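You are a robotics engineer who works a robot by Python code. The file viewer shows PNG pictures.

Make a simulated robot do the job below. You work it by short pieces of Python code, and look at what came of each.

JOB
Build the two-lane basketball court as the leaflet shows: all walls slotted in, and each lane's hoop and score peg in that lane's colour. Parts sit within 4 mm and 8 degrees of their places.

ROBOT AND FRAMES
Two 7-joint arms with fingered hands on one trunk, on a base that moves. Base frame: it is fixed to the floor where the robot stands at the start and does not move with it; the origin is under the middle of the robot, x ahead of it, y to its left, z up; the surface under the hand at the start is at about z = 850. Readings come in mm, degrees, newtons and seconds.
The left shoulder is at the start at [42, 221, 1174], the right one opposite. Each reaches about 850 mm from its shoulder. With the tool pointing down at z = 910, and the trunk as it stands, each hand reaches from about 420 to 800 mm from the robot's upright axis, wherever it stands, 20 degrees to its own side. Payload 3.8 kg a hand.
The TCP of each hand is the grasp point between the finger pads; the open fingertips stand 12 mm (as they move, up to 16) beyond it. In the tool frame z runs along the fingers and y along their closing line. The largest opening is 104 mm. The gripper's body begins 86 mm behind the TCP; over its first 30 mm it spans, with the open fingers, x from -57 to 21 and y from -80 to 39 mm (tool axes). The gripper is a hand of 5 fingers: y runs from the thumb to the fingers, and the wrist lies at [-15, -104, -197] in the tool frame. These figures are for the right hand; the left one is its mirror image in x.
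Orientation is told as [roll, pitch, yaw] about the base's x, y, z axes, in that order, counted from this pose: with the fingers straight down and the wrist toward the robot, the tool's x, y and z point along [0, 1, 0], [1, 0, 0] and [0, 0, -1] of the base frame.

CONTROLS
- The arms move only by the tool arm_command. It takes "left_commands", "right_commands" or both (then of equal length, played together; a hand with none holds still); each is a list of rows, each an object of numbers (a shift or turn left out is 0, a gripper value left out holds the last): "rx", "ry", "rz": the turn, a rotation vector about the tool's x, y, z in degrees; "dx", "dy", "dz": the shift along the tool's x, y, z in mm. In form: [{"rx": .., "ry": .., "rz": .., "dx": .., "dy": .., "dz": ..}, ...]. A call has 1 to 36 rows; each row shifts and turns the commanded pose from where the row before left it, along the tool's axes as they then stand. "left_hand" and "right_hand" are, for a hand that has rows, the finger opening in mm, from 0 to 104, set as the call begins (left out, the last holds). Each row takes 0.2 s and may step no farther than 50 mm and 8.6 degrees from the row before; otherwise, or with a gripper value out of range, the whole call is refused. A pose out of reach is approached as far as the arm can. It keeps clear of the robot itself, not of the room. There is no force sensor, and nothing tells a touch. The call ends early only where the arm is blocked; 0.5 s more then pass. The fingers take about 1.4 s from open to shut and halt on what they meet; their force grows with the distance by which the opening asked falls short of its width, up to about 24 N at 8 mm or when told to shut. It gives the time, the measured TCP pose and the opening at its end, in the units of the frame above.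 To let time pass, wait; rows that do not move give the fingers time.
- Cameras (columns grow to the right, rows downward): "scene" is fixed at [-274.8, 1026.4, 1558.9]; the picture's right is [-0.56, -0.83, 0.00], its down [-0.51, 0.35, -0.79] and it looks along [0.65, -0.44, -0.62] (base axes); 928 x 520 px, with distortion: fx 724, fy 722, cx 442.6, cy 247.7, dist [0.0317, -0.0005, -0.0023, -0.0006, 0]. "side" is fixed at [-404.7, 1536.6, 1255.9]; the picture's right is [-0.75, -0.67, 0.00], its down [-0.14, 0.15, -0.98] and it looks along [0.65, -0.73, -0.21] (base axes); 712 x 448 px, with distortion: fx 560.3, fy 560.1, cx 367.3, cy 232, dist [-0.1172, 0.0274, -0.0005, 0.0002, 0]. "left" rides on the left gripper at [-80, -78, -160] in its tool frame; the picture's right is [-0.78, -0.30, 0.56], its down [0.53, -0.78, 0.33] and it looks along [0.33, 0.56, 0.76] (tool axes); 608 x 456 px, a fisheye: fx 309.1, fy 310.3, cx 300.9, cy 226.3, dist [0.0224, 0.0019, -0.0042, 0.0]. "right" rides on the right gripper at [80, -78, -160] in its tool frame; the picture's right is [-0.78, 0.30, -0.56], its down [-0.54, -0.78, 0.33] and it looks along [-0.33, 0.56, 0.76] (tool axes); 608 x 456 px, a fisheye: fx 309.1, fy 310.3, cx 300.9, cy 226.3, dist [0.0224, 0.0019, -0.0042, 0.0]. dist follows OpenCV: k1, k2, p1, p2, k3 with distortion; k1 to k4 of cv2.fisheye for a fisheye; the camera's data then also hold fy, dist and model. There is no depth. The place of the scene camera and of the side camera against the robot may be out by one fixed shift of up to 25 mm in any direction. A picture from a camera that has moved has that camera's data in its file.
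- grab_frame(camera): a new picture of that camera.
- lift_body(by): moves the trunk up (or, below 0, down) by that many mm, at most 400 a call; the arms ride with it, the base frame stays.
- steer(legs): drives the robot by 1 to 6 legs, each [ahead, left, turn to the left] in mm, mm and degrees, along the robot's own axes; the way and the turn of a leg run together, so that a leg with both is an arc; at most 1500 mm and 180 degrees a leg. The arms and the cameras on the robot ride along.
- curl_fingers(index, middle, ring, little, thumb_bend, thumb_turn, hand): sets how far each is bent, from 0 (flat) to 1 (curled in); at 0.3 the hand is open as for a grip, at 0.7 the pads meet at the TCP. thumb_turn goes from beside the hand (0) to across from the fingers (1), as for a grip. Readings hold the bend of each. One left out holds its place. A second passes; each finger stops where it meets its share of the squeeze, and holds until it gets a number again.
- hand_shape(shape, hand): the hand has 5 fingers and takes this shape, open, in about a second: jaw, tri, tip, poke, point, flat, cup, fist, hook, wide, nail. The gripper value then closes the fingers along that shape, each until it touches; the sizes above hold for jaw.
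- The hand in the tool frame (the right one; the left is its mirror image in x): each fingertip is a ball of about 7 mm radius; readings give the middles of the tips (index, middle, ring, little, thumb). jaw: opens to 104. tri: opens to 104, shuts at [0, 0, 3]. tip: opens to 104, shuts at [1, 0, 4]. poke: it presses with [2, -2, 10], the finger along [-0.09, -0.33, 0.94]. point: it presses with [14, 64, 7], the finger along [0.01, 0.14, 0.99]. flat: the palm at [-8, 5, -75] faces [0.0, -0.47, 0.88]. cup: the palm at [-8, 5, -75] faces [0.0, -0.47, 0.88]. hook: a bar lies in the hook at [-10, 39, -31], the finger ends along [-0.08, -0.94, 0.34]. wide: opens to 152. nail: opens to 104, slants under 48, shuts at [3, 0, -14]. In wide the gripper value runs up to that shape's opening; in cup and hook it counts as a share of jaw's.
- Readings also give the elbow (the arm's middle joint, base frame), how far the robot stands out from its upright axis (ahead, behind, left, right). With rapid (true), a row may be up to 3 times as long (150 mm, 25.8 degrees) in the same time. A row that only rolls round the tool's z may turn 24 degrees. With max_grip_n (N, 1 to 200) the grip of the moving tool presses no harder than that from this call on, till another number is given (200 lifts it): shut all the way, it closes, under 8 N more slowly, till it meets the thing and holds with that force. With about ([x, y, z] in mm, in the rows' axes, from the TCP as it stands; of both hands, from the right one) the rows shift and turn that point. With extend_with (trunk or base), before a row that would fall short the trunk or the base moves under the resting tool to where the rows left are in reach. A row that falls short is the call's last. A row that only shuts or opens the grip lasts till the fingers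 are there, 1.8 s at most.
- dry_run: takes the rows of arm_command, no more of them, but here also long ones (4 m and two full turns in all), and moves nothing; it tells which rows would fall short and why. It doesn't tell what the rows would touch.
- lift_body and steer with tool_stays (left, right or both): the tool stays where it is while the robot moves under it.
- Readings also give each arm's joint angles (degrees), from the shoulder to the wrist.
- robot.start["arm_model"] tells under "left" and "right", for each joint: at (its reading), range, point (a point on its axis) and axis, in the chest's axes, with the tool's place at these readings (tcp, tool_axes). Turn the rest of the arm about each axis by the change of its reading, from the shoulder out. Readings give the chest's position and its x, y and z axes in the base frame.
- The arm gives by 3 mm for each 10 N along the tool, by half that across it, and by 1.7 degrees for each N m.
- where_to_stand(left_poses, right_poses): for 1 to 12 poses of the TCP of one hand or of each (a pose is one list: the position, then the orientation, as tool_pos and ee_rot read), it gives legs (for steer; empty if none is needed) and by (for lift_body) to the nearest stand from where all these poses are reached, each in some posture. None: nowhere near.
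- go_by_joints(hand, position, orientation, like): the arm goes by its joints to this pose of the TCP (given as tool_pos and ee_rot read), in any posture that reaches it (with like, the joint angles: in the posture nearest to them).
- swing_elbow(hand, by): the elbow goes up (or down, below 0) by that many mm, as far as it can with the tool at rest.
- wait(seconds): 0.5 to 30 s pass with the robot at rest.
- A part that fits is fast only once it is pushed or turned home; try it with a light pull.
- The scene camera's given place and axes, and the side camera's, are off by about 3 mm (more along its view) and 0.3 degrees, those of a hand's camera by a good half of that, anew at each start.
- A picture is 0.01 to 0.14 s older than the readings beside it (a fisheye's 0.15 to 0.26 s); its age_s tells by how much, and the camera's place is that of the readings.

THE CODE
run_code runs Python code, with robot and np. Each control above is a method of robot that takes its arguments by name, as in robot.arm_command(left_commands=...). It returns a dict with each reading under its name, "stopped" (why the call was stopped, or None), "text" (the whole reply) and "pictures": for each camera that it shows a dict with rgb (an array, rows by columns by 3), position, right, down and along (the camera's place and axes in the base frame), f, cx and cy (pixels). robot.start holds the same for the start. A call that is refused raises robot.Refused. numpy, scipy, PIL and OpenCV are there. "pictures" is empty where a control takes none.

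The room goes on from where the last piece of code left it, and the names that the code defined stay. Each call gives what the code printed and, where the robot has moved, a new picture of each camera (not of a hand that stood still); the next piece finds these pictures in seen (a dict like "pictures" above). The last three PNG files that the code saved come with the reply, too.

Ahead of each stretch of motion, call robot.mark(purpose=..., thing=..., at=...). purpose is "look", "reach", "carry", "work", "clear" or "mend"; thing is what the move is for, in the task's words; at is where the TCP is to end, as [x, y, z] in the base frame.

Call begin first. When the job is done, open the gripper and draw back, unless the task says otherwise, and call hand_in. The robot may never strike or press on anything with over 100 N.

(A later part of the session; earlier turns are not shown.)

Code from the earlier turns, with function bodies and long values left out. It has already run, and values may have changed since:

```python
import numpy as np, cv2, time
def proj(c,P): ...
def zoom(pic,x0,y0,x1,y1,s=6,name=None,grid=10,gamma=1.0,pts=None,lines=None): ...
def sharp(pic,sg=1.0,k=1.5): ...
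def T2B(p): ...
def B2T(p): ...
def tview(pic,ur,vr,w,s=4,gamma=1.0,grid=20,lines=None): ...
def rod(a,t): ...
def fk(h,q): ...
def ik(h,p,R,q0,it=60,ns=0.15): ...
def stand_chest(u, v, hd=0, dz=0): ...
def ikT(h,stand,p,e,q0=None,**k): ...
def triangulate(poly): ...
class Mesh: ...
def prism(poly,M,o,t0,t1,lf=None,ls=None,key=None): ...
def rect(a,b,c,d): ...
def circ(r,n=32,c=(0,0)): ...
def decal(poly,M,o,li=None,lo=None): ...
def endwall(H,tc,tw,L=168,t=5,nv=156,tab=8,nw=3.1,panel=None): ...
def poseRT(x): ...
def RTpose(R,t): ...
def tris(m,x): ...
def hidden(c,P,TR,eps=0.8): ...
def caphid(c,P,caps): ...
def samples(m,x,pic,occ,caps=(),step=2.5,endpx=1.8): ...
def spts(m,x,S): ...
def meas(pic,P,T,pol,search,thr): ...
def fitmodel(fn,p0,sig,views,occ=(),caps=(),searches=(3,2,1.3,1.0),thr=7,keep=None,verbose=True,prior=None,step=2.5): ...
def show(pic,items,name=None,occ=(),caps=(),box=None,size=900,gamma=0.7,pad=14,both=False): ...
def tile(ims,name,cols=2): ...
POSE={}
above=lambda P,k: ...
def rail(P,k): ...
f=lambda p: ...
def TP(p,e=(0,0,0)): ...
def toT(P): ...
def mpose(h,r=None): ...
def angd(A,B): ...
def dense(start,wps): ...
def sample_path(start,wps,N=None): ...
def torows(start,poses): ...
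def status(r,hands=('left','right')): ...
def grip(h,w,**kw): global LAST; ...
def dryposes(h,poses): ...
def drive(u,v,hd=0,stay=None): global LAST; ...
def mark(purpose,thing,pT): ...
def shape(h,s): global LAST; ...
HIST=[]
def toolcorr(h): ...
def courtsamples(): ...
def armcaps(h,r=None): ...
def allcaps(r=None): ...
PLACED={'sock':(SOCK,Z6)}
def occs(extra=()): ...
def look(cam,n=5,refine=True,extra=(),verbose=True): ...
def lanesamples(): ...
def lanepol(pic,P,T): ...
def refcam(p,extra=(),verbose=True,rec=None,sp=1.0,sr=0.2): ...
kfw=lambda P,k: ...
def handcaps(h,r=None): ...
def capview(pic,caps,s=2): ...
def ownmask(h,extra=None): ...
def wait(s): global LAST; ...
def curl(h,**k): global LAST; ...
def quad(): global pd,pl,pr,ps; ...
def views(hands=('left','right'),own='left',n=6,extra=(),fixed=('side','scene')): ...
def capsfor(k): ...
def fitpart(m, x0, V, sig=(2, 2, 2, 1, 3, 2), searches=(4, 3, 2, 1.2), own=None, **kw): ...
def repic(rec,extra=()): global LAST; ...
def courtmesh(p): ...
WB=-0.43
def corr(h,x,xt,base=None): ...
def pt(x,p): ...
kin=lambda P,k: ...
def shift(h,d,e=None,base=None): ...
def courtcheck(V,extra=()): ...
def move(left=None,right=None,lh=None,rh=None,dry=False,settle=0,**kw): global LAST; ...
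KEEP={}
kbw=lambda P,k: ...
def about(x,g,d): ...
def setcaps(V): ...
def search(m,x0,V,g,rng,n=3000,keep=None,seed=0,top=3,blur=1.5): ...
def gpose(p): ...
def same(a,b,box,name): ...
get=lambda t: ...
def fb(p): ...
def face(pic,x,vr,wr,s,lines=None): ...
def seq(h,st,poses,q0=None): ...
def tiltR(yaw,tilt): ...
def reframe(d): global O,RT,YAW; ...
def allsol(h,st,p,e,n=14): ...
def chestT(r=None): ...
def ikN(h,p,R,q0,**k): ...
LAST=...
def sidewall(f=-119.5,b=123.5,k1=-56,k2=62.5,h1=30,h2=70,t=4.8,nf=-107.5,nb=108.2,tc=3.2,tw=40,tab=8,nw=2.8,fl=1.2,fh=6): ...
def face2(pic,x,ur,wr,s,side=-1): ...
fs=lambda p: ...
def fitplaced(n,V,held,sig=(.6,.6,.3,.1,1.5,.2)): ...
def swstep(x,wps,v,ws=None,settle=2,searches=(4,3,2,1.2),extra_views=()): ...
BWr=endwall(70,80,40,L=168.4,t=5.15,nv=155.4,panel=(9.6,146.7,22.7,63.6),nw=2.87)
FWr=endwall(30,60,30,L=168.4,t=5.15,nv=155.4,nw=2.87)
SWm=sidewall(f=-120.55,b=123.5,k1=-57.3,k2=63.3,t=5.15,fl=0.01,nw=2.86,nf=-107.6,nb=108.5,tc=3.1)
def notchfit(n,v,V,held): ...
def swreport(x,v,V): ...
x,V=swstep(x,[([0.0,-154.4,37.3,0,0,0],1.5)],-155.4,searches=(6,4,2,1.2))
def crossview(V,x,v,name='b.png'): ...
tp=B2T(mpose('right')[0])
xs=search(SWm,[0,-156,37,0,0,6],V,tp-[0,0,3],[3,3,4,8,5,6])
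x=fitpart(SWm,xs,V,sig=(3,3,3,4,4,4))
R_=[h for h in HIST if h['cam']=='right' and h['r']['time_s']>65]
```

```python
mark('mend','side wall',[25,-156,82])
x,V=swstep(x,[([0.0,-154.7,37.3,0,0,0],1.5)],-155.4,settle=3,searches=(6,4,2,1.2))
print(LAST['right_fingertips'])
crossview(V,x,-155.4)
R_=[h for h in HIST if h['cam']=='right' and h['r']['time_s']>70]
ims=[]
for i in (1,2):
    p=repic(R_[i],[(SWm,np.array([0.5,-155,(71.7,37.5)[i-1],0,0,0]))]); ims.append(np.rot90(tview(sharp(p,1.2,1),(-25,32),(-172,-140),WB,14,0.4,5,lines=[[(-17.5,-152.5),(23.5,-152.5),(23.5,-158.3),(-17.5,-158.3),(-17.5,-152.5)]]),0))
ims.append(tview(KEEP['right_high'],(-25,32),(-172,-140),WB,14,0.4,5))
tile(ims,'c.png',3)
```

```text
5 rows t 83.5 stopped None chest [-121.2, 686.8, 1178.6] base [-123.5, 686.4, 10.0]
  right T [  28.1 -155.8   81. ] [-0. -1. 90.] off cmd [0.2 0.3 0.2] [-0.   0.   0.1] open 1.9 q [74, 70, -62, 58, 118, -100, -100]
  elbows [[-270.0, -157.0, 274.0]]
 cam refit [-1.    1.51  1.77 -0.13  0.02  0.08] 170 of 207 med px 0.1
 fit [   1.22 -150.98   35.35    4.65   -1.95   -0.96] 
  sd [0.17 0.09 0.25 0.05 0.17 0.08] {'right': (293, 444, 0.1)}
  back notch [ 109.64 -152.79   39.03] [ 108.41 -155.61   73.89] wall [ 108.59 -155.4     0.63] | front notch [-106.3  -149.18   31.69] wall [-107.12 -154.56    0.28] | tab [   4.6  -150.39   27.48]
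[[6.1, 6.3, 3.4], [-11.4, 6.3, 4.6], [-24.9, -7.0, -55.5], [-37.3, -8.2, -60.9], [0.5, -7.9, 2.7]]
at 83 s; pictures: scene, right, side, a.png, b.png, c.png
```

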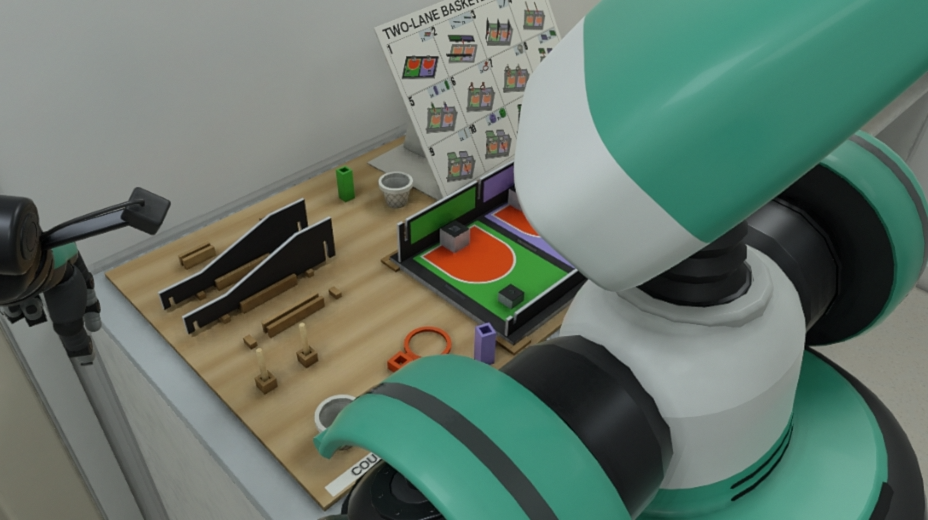

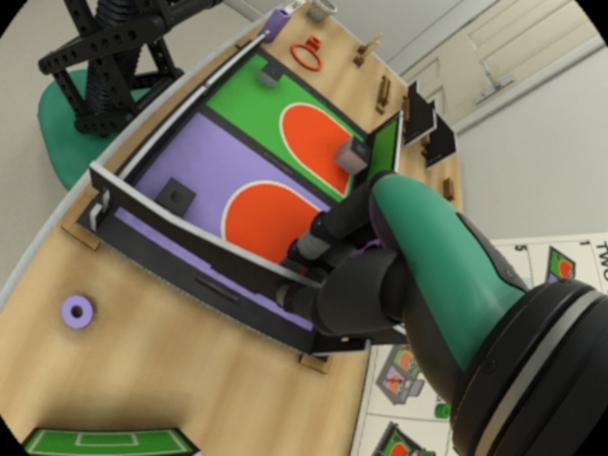

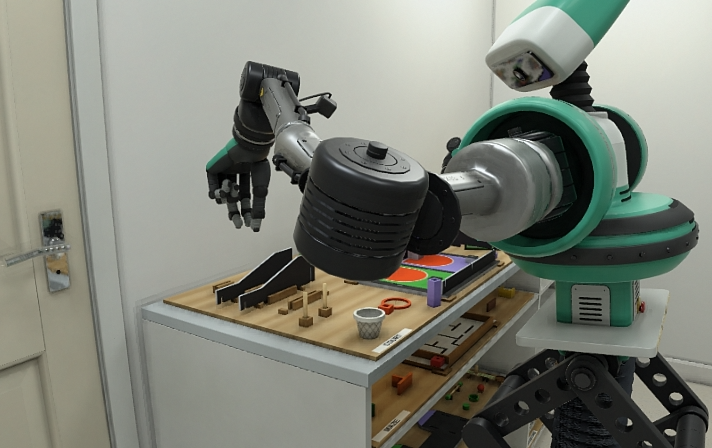

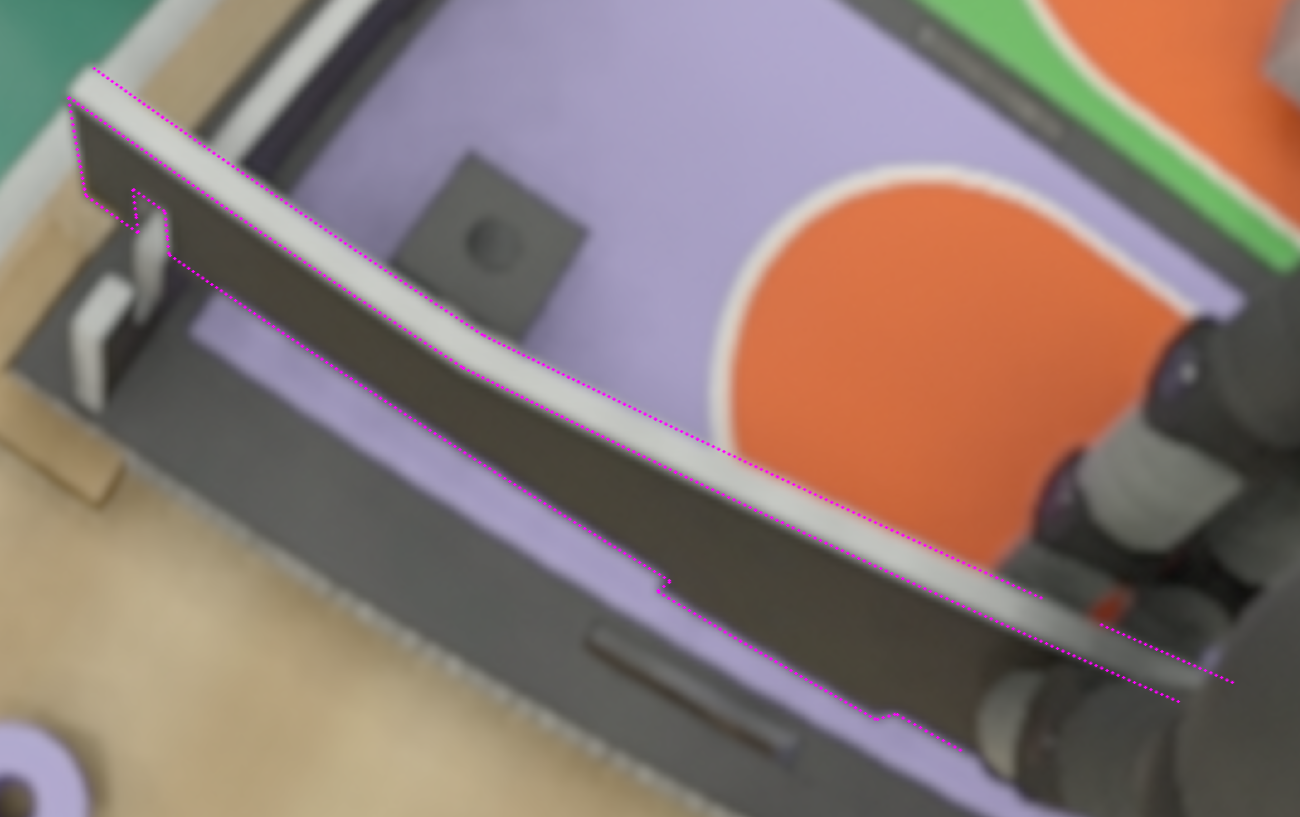

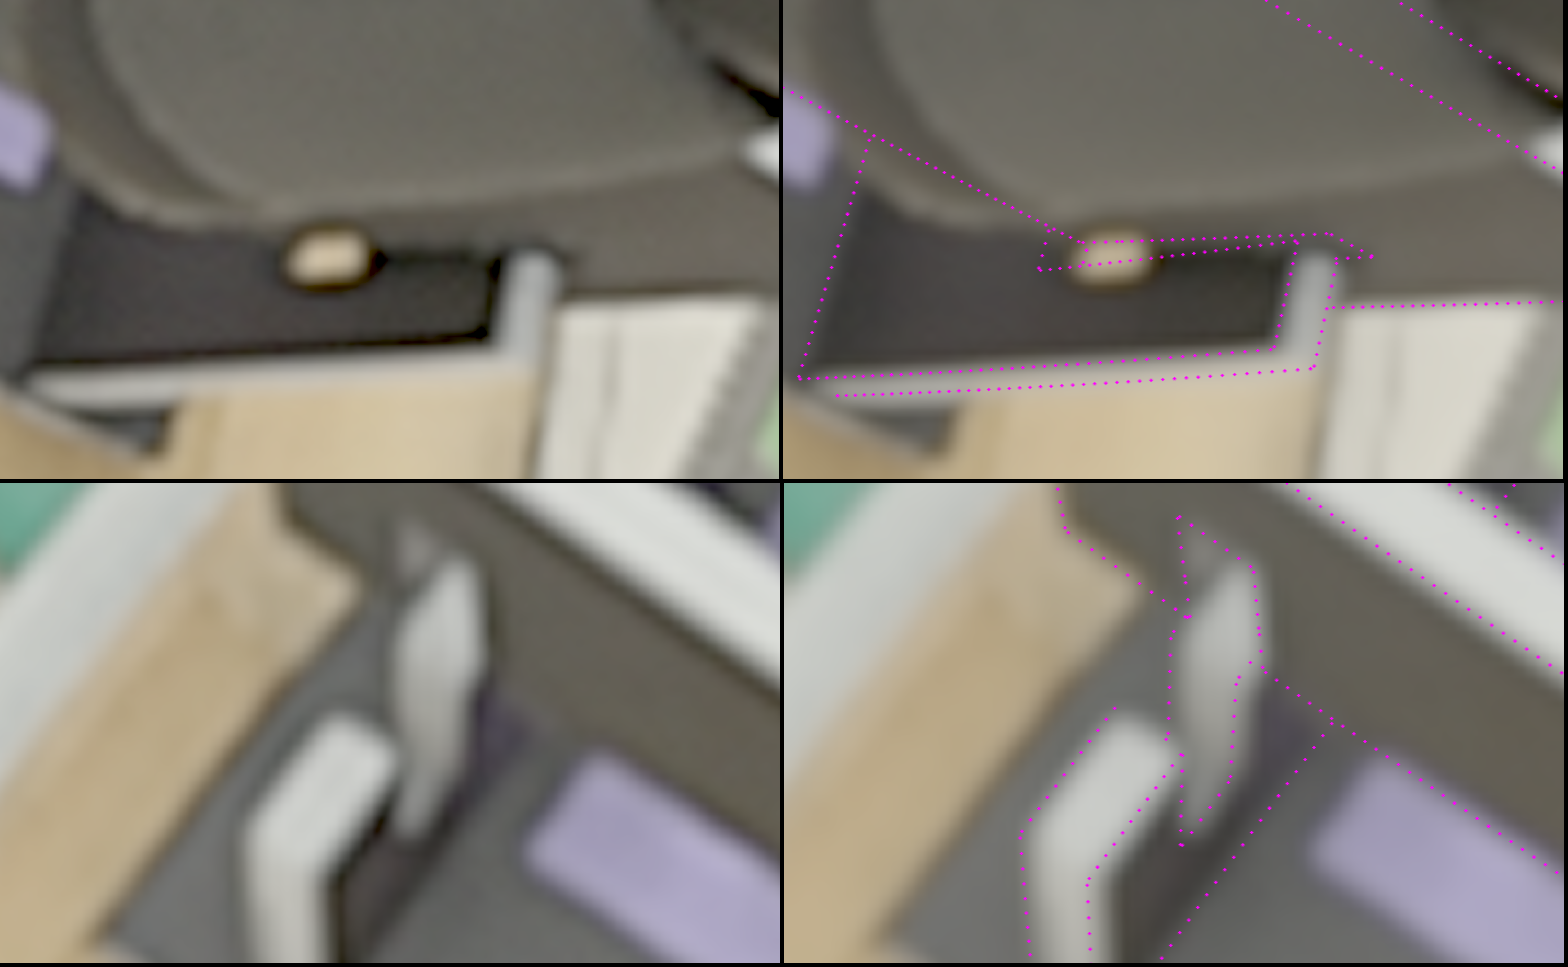

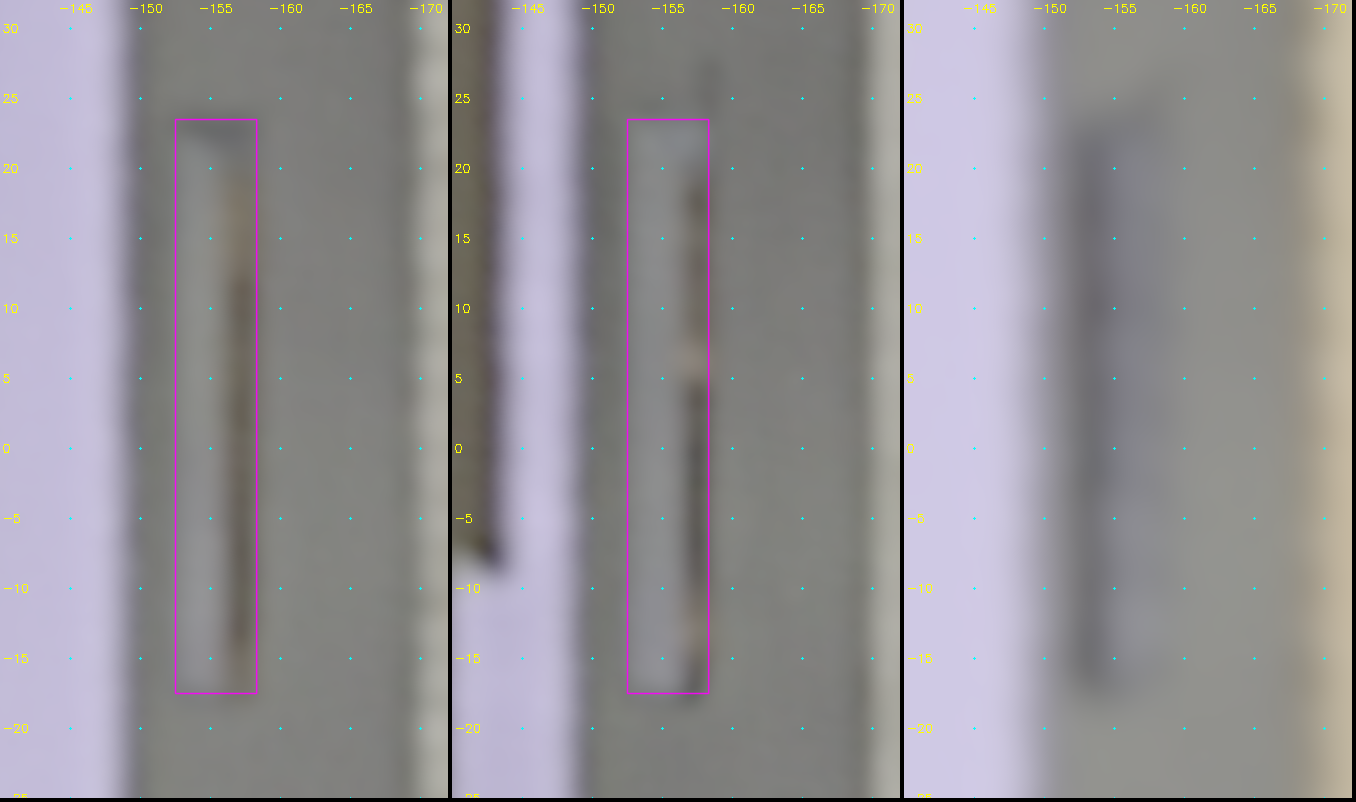

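```python
def swmeas(x0,v,n=8,rng=(3,3,4,8,5,6),pic=True):
    V=views(own='right',hands=('right',),fixed=(),n=n,extra=[(SWm,np.array(x0,float))]); tp=B2T(mpose('right')[0])
    xs=search(SWm,x0,V,tp-[0,0,3],rng,n=2000); y=fitpart(SWm,xs,V,sig=(3,3,3,4,4,4)); swreport(y,v,V)
    if pic: show(V['right'],[(SWm,y)],'a.png',occs([(SWm,y)]),handcaps('right'),size=1200,gamma=0.6)
    return y,V
mark('mend','side wall',[28,-156,81])
r=curl('right',index=0.695,middle=0.695,thumb_bend=0.695)
x,V=swmeas([0,-154,37,0,0,0],-155.4,pic=False)
r=wait(0.6); print(r['right_fingertips'],r['right_gripper_width'])
x,V=swmeas(x,-155.4)
```

```text
curl 84.8 3.5 [[6.1, 7.9, 4.0], [-9.8, 7.4, 3.3], [-24.9, -7.0, -55.5], [-37.3, -8.2, -60.9], [-1.3, -9.3, 2.3]] [0.69, 0.7, 0.95, 0.96, 0.68, 1.0]
 cam refit [-0.8   2.26  0.48 -0.14  0.03  0.18] 168 of 206 med px 0.11
 search [(np.float64(6.7), [-2.9, 0.5, -3.4, 1.6, -4.4, -0.9]), (np.float64(6.7), [-0.5, 1.4, -5.8, 0.8, -2.1, -0.4])]
 fit [   1.58 -154.09   35.52    0.13   -3.     -0.41] 
  sd [0.15 0.07 0.23 0.06 0.14 0.07] {'right': (294, 456, 0.09)}
  back notch [ 109.92 -154.86   41.2 ] [ 108.09 -154.93   76.15] wall [ 108.88 -155.27    0.79] | front notch [-105.87 -153.33   29.88] wall [-107.11 -154.59    0.33] | tab [   5.09 -154.1    27.69]
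[[6.1, 7.9, 4.0], [-11.6, 7.8, 5.0], [-24.9, -7.0, -55.5], [-37.3, -8.2, -60.9], [-1.2, -9.8, 3.9]] 4.0
 cam refit [-0.84  2.24  0.54 -0.13  0.04  0.16] 167 of 206 med px 0.11
 search [(np.float64(6.6), [-0.2, 0.6, -3.0, 0.9, -0.7, 0.0]), (np.float64(6.6), [-0.8, 0.3, -2.6, 0.7, -1.5, -0.4])]
 fit [   2.03 -154.13   34.76    0.01   -3.81   -0.5 ] 
  sd [0.14 0.07 0.22 0.06 0.13 0.07] {'right': (293, 456, 0.09)}
  back notch [ 110.28 -155.07   41.97] [ 107.96 -155.05   76.89] wall [ 108.79 -155.32    0.78] | front notch [-105.33 -153.19   27.62] wall [-107.13 -154.61    0.22] | tab [   5.65 -154.16   26.99]
at 85 s; pictures: scene, side, a.png
```

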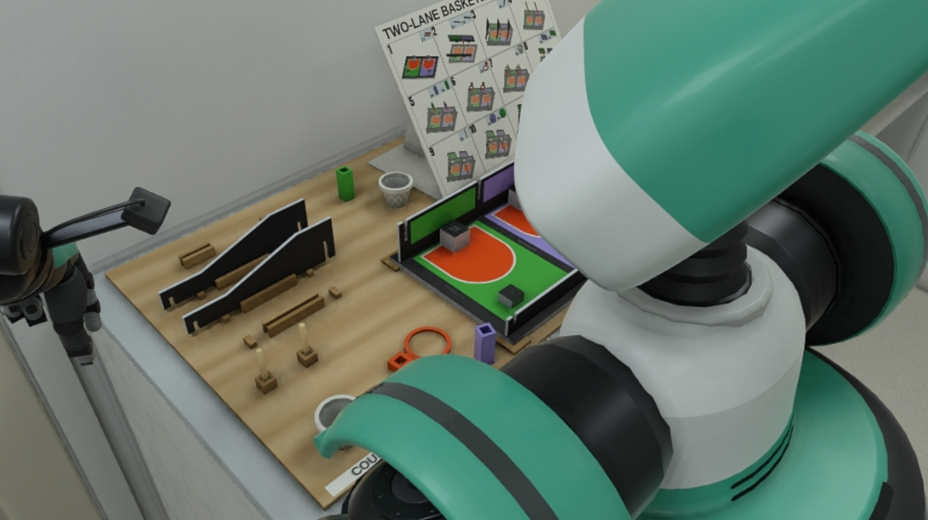

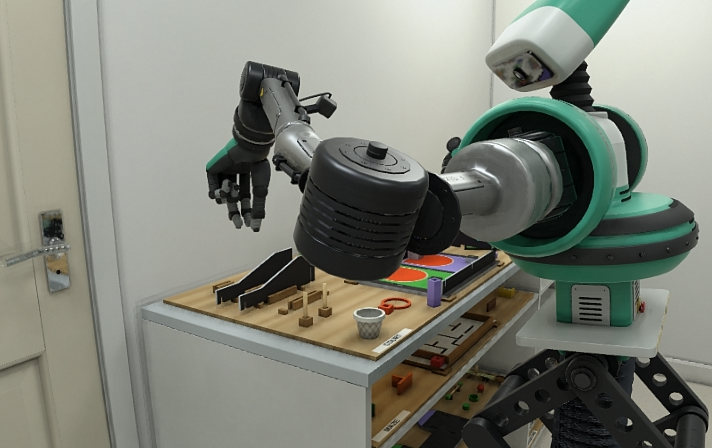

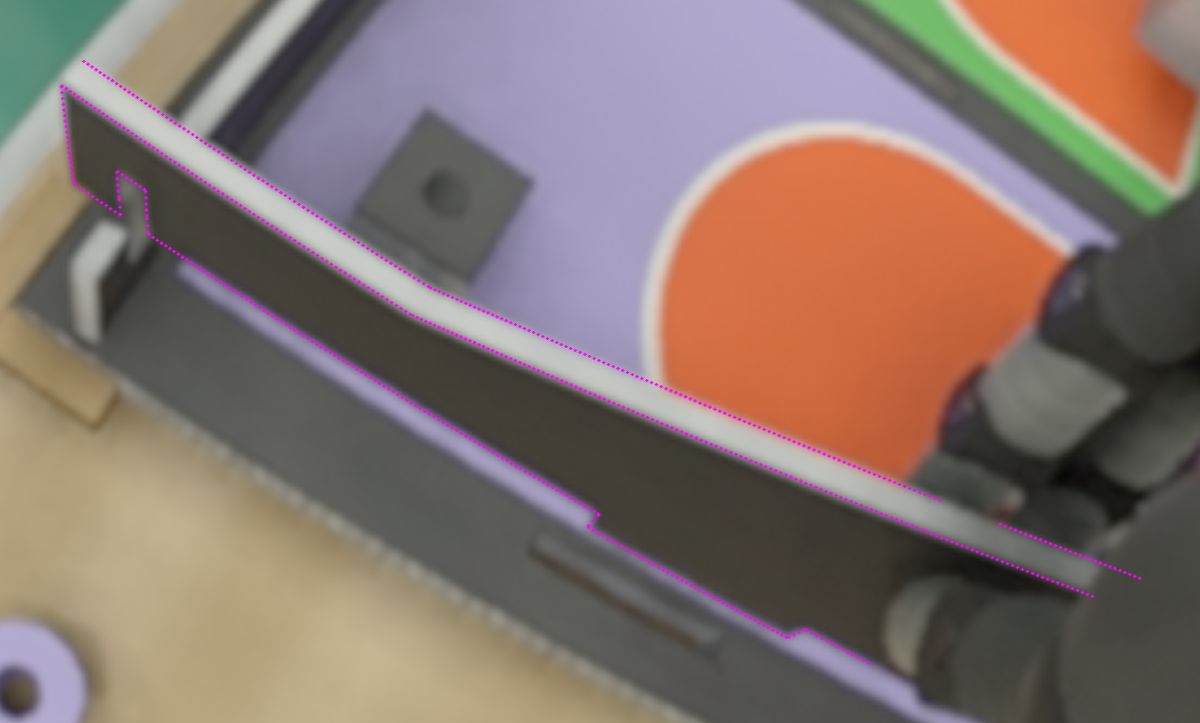

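```python
mark('carry','side wall',[26,-156,80])
r=move(right=[(corr('right',x,[0.0,-154.9,34.2,0,-1.3,-0.1]),1.0)],settle=2); print(r['right_fingertips'])
x,V=swmeas([0,-154.9,34.2,0,-1.3,0],-155.4,rng=(2,2,3,3,3,2))
crossview(V,x,-155.4)
```

```text
4 rows t 86.7 stopped None chest [-121.1, 686.7, 1178.6] base [-123.5, 686.4, 10.0]
  right T [  28.7 -156.9   79.2] [ 2.6 -1.1 89.9] off cmd [ 0.9 -0.2  0.2] [ 0.1 -0.1 -0.3] open 4.2 q [75, 68, -63, 55, 116, -103, -100]
  elbows [[-254.0, -150.0, 270.0]]
[[6.1, 8.8, 3.4], [-11.1, 8.7, 4.0], [-24.9, -7.0, -55.5], [-37.3, -8.2, -60.9], [-0.7, -8.8, 4.1]]
 cam refit [-0.82  0.75 -0.56 -0.12  0.01 -0.01] 137 of 200 med px 0.1
 search [(np.float64(6.0), [-1.2, -0.2, -4.0, 2.1, -4.0, -0.5]), (np.float64(5.9), [-1.0, -0.2, -3.8, 1.9, -3.7, -0.3])]
 fit [   1.45 -153.55   28.07    1.42   -4.67   -0.38] 
  sd [0.2  0.08 0.25 0.1  0.19 0.1 ] {'right': (240, 438, 0.1)}
  back notch [ 109.59 -154.28   36.9 ] [ 106.73 -155.12   71.78] wall [ 108.35 -155.16    0.35] | front notch [-105.79 -152.84   19.3 ] wall [-106.03 -154.38    1.64] | tab [   5.2  -153.38   20.35]
at 87 s; pictures: scene, side, a.png, b.png
```

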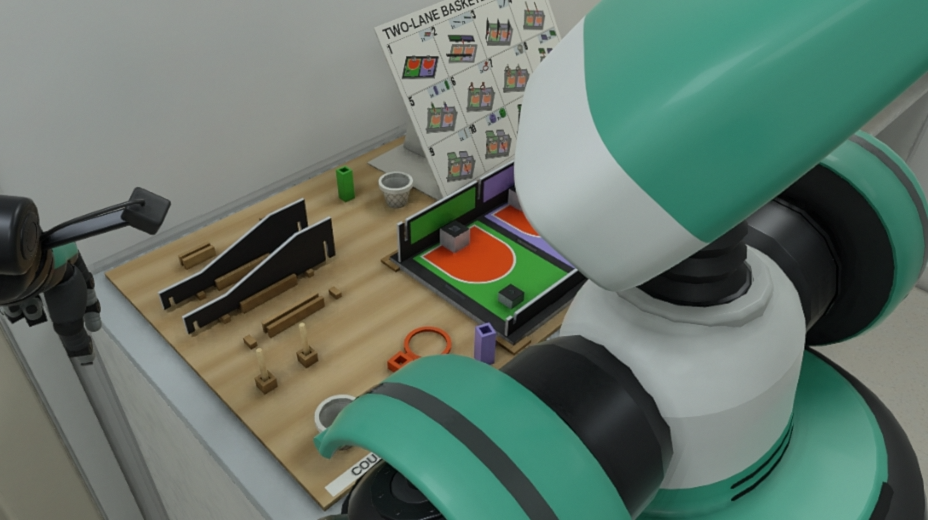

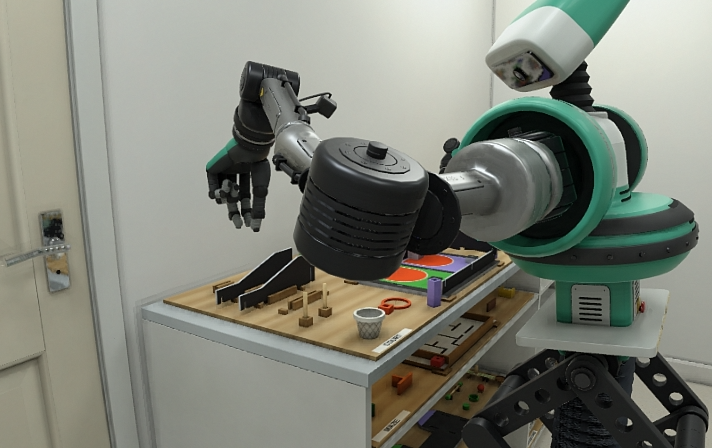

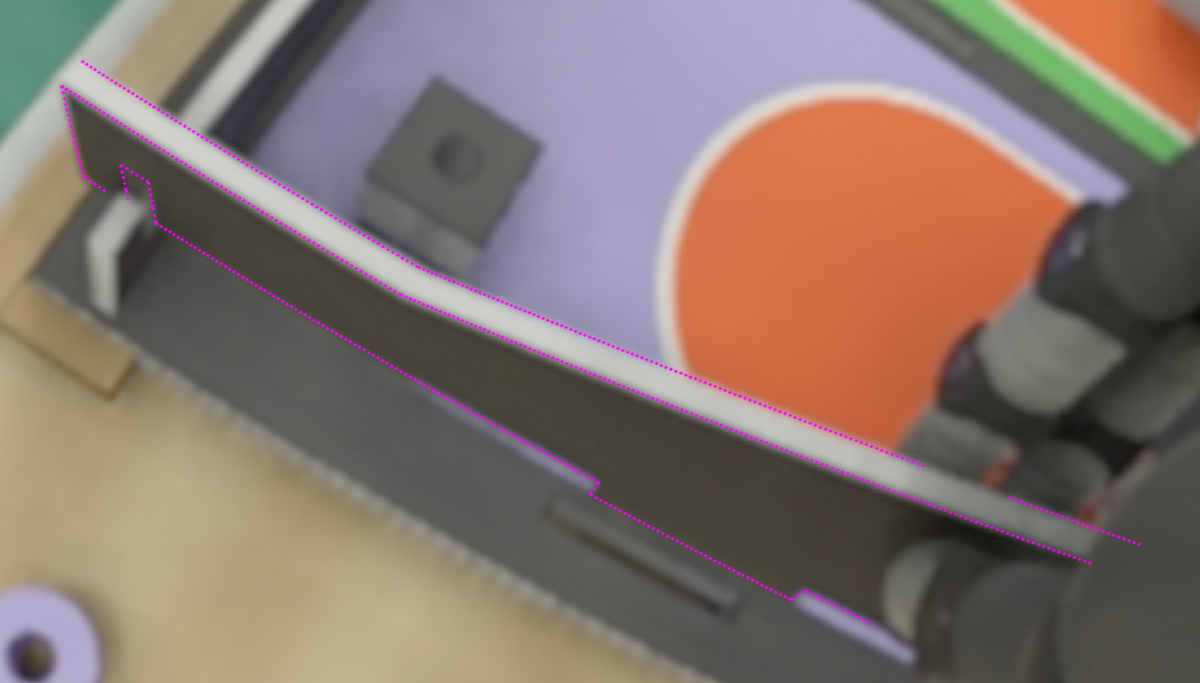

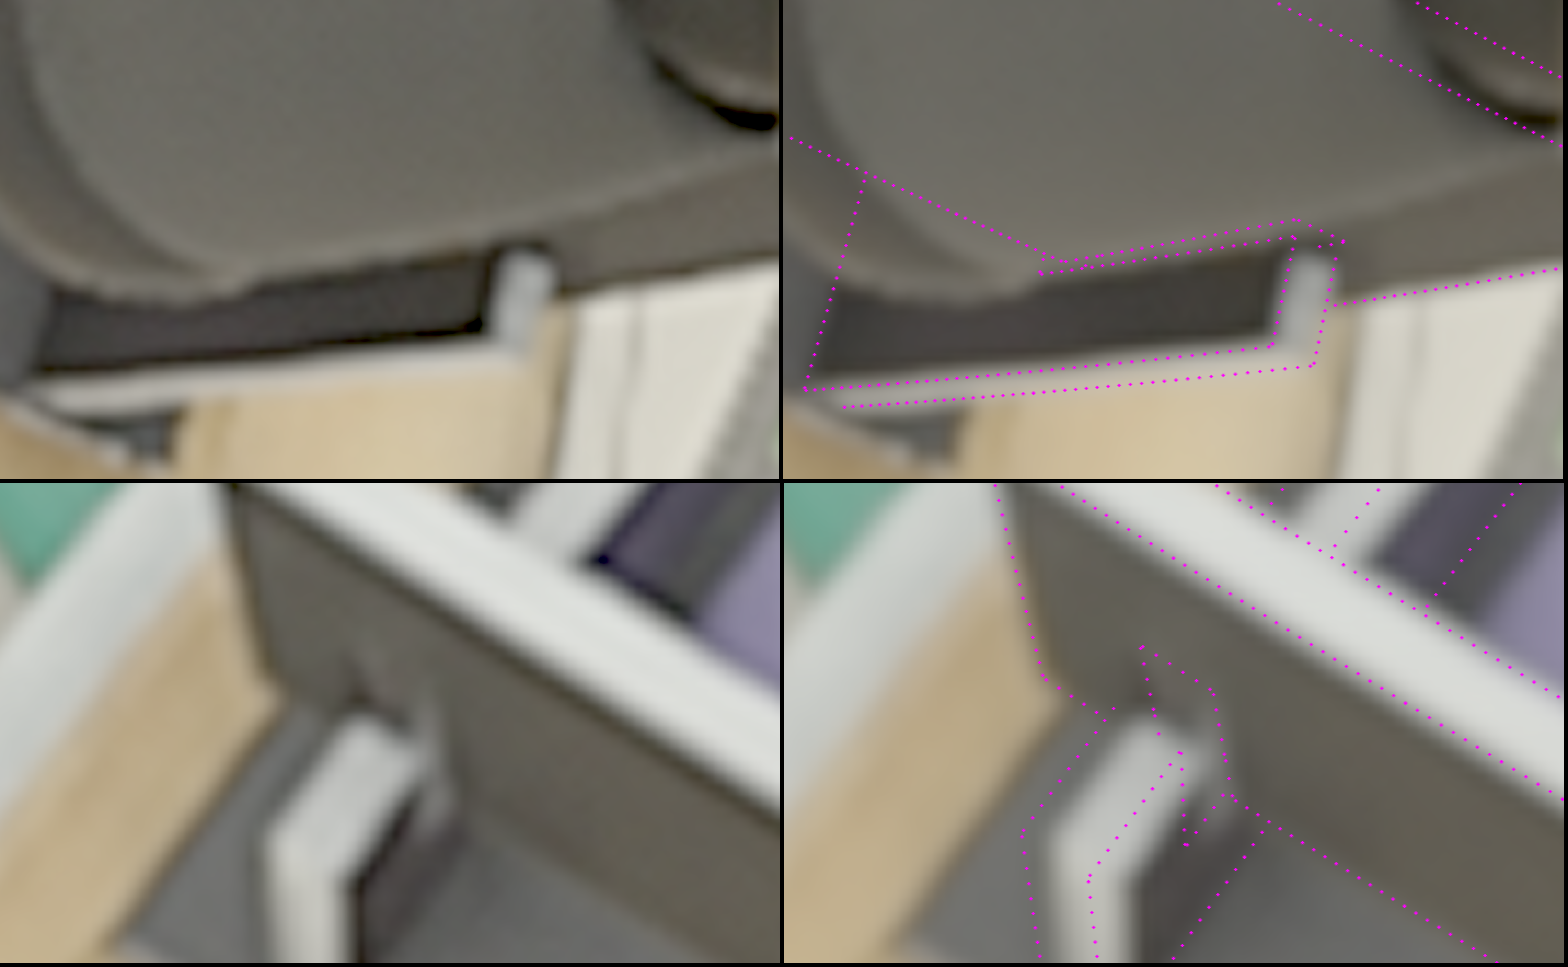

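```python
mark('carry','side wall',[26,-157,74])
r=move(right=[(shift('right',[-1.6,-0.8,-2]),0.7),(shift('right',[-2.2,-1.0,-6]),1.3)],settle=2); print(r['right_fingertips'])
x,V=swmeas([0,-154.9,20,0,-2,0],-155.4,rng=(2,2,12,3,5,2))
crossview(V,x,-155.4)
```

```text
10 rows t 89.4 stopped None chest [-121.2, 686.7, 1178.6] base [-123.5, 686.4, 10.0]
  right T [  25.7 -157.2   74.2] [ 2.6 -1.1 89.9] off cmd [0.1 0.5 1.2] [ 0.1 -0.1 -0.3] open 3.0 q [74, 68, -63, 55, 116, -102, -100]
  elbows [[-260.0, -151.0, 271.0]]
[[5.2, 7.9, 3.7], [-10.9, 9.1, 4.8], [-24.9, -7.0, -55.5], [-37.3, -8.2, -60.9], [-0.8, -9.0, 4.4]]
 cam refit [-0.89  1.99  0.8  -0.16 -0.02 -0.01] 128 of 166 med px 0.09
 search [(np.float64(5.6), [-2.9, 2.6, -1.4, -1.4, -0.7, 0.5]), (np.float64(5.6), [-2.6, 2.5, -1.9, -2.0, -0.2, 0.3])]
 fit [  -1.77 -154.71   20.18   -1.71   -3.95   -0.07] 
  sd [0.25 0.09 0.28 0.1  0.21 0.12] {'right': (229, 431, 0.06)}
  back notch [ 106.47 -154.85   27.65] [ 104.06 -153.8    62.55] wall [ 108.6  -153.96    0.44] | front notch [-109.12 -154.58   12.78] wall [-108.67 -154.69   -3.9 ] | tab [   1.87 -154.96   12.42]
at 89 s; pictures: scene, right, side, a.png, b.png
```

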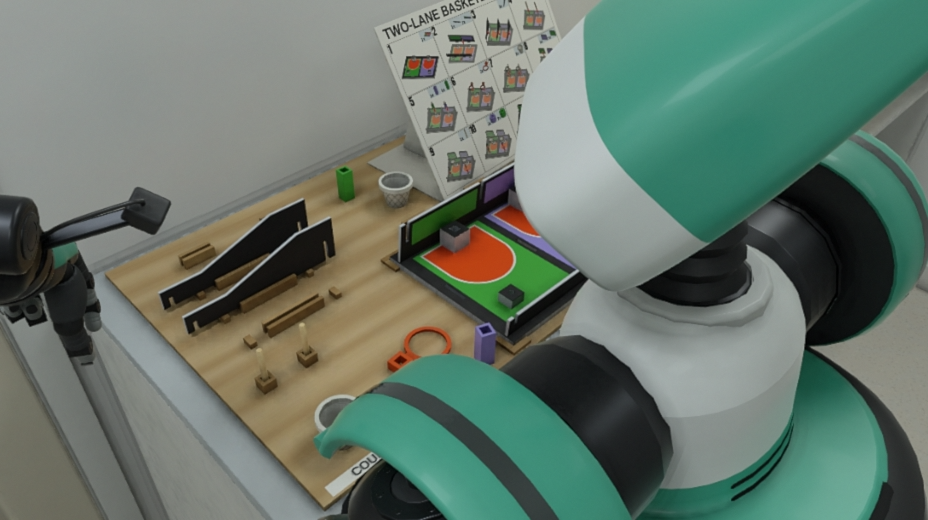

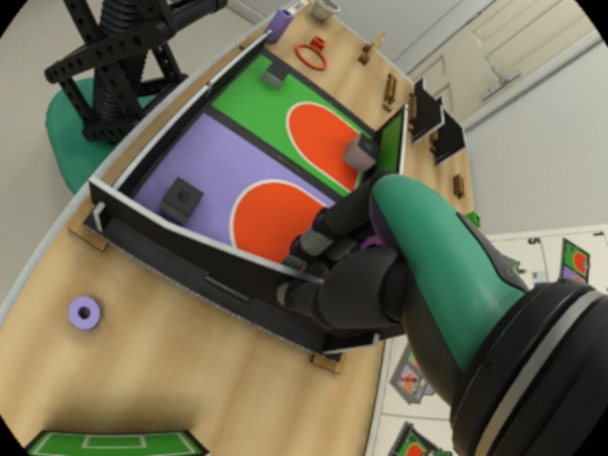

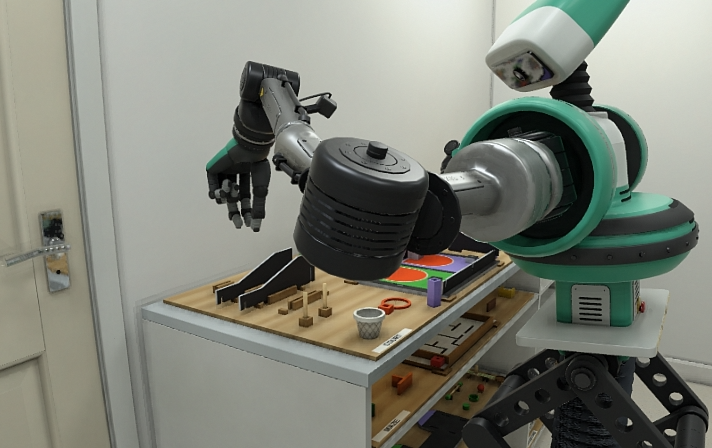

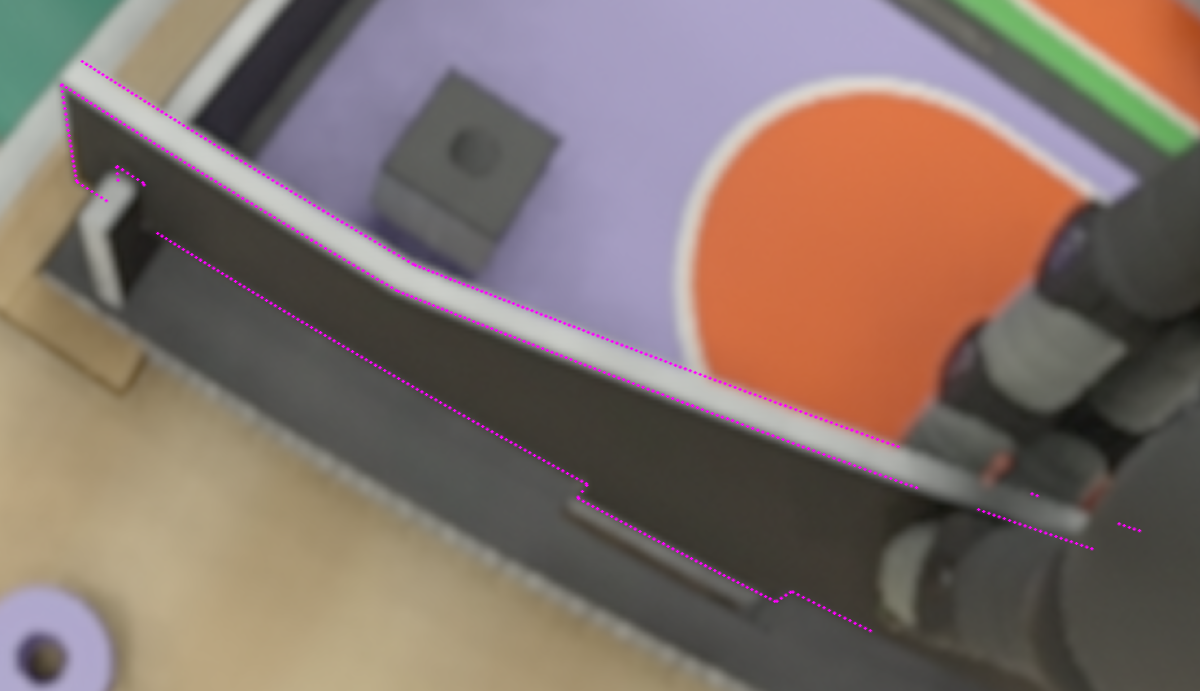

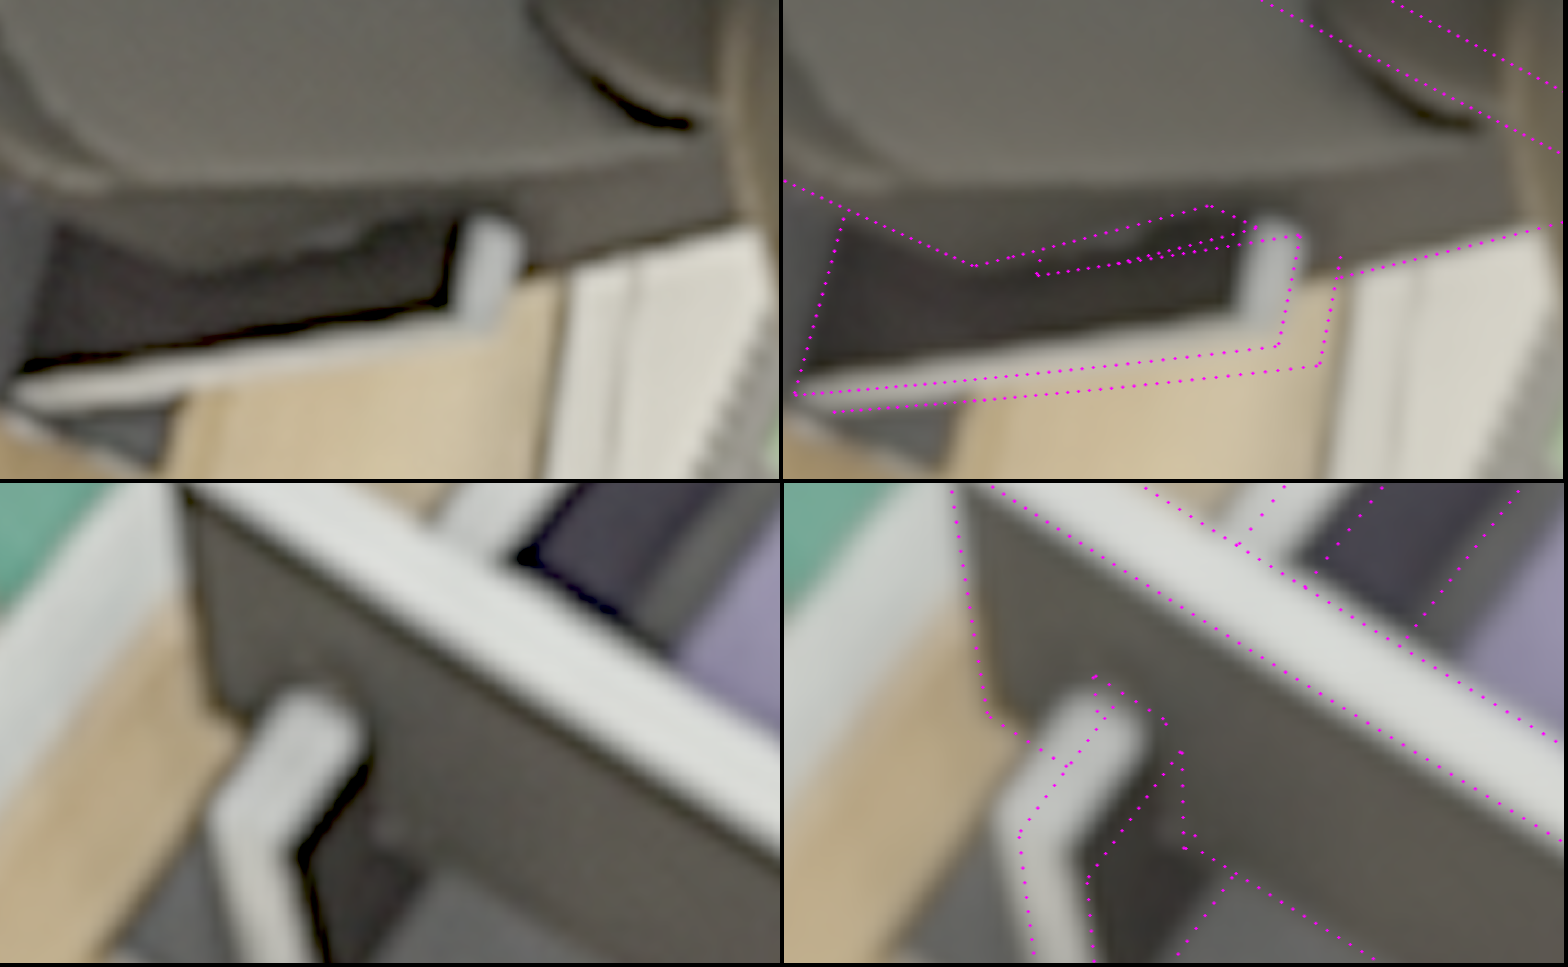

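```python
mark('carry','side wall',[28,-157,64])
r=move(right=[(shift('right',[2.6,-0.3,-4]),1.4),(shift('right',[3.2,-0.5,-10]),2)],settle=2); print(r['right_fingertips'])
x,V=swmeas([0,-154.9,11,0,-1,0],-155.4,rng=(2,2,10,3,4,2))
crossview(V,x,-155.4)
```

```text
10 rows t 91.5 stopped None chest [-121.2, 687.2, 1178.6] base [-123.5, 686.4, 10.0]
  right T [  28.6 -158.    64.6] [ 2.5 -1.  90.1] off cmd [-0.2  0.2  1.6] [-0.   0.  -0.1] open 3.8 q [74, 67, -63, 54, 116, -102, -101]
  elbows [[-257.0, -148.0, 264.0]]
[[5.7, 8.8, 4.3], [-10.3, 7.5, 3.1], [-24.9, -7.0, -55.5], [-37.3, -8.2, -60.9], [-0.9, -8.8, 1.8]]
 cam refit [-0.42  1.31  1.01 -0.01 -0.09 -0.09] 136 of 171 med px 0.1
 search [(np.float64(5.5), [-2.0, 0.8, -1.1, 1.6, -0.4, 0.1]), (np.float64(5.5), [-2.0, 0.3, 0.0, 1.7, 0.6, 0.5])]
 fit [  -1.68 -154.47   14.47    1.24   -1.26    0.22] 
  sd [0.29 0.12 0.35 0.1  0.24 0.13] {'right': (231, 425, 0.1)}
  back notch [ 106.79 -154.05   16.86] [ 106.02 -154.81   51.85] wall [ 106.02 -155.29   -3.47] | front notch [-109.25 -154.88   12.1 ] wall [-108.77 -155.1    -2.88] | tab [   1.59 -154.28    6.55]
at 92 s; pictures: scene, right, side, a.png, b.png
```

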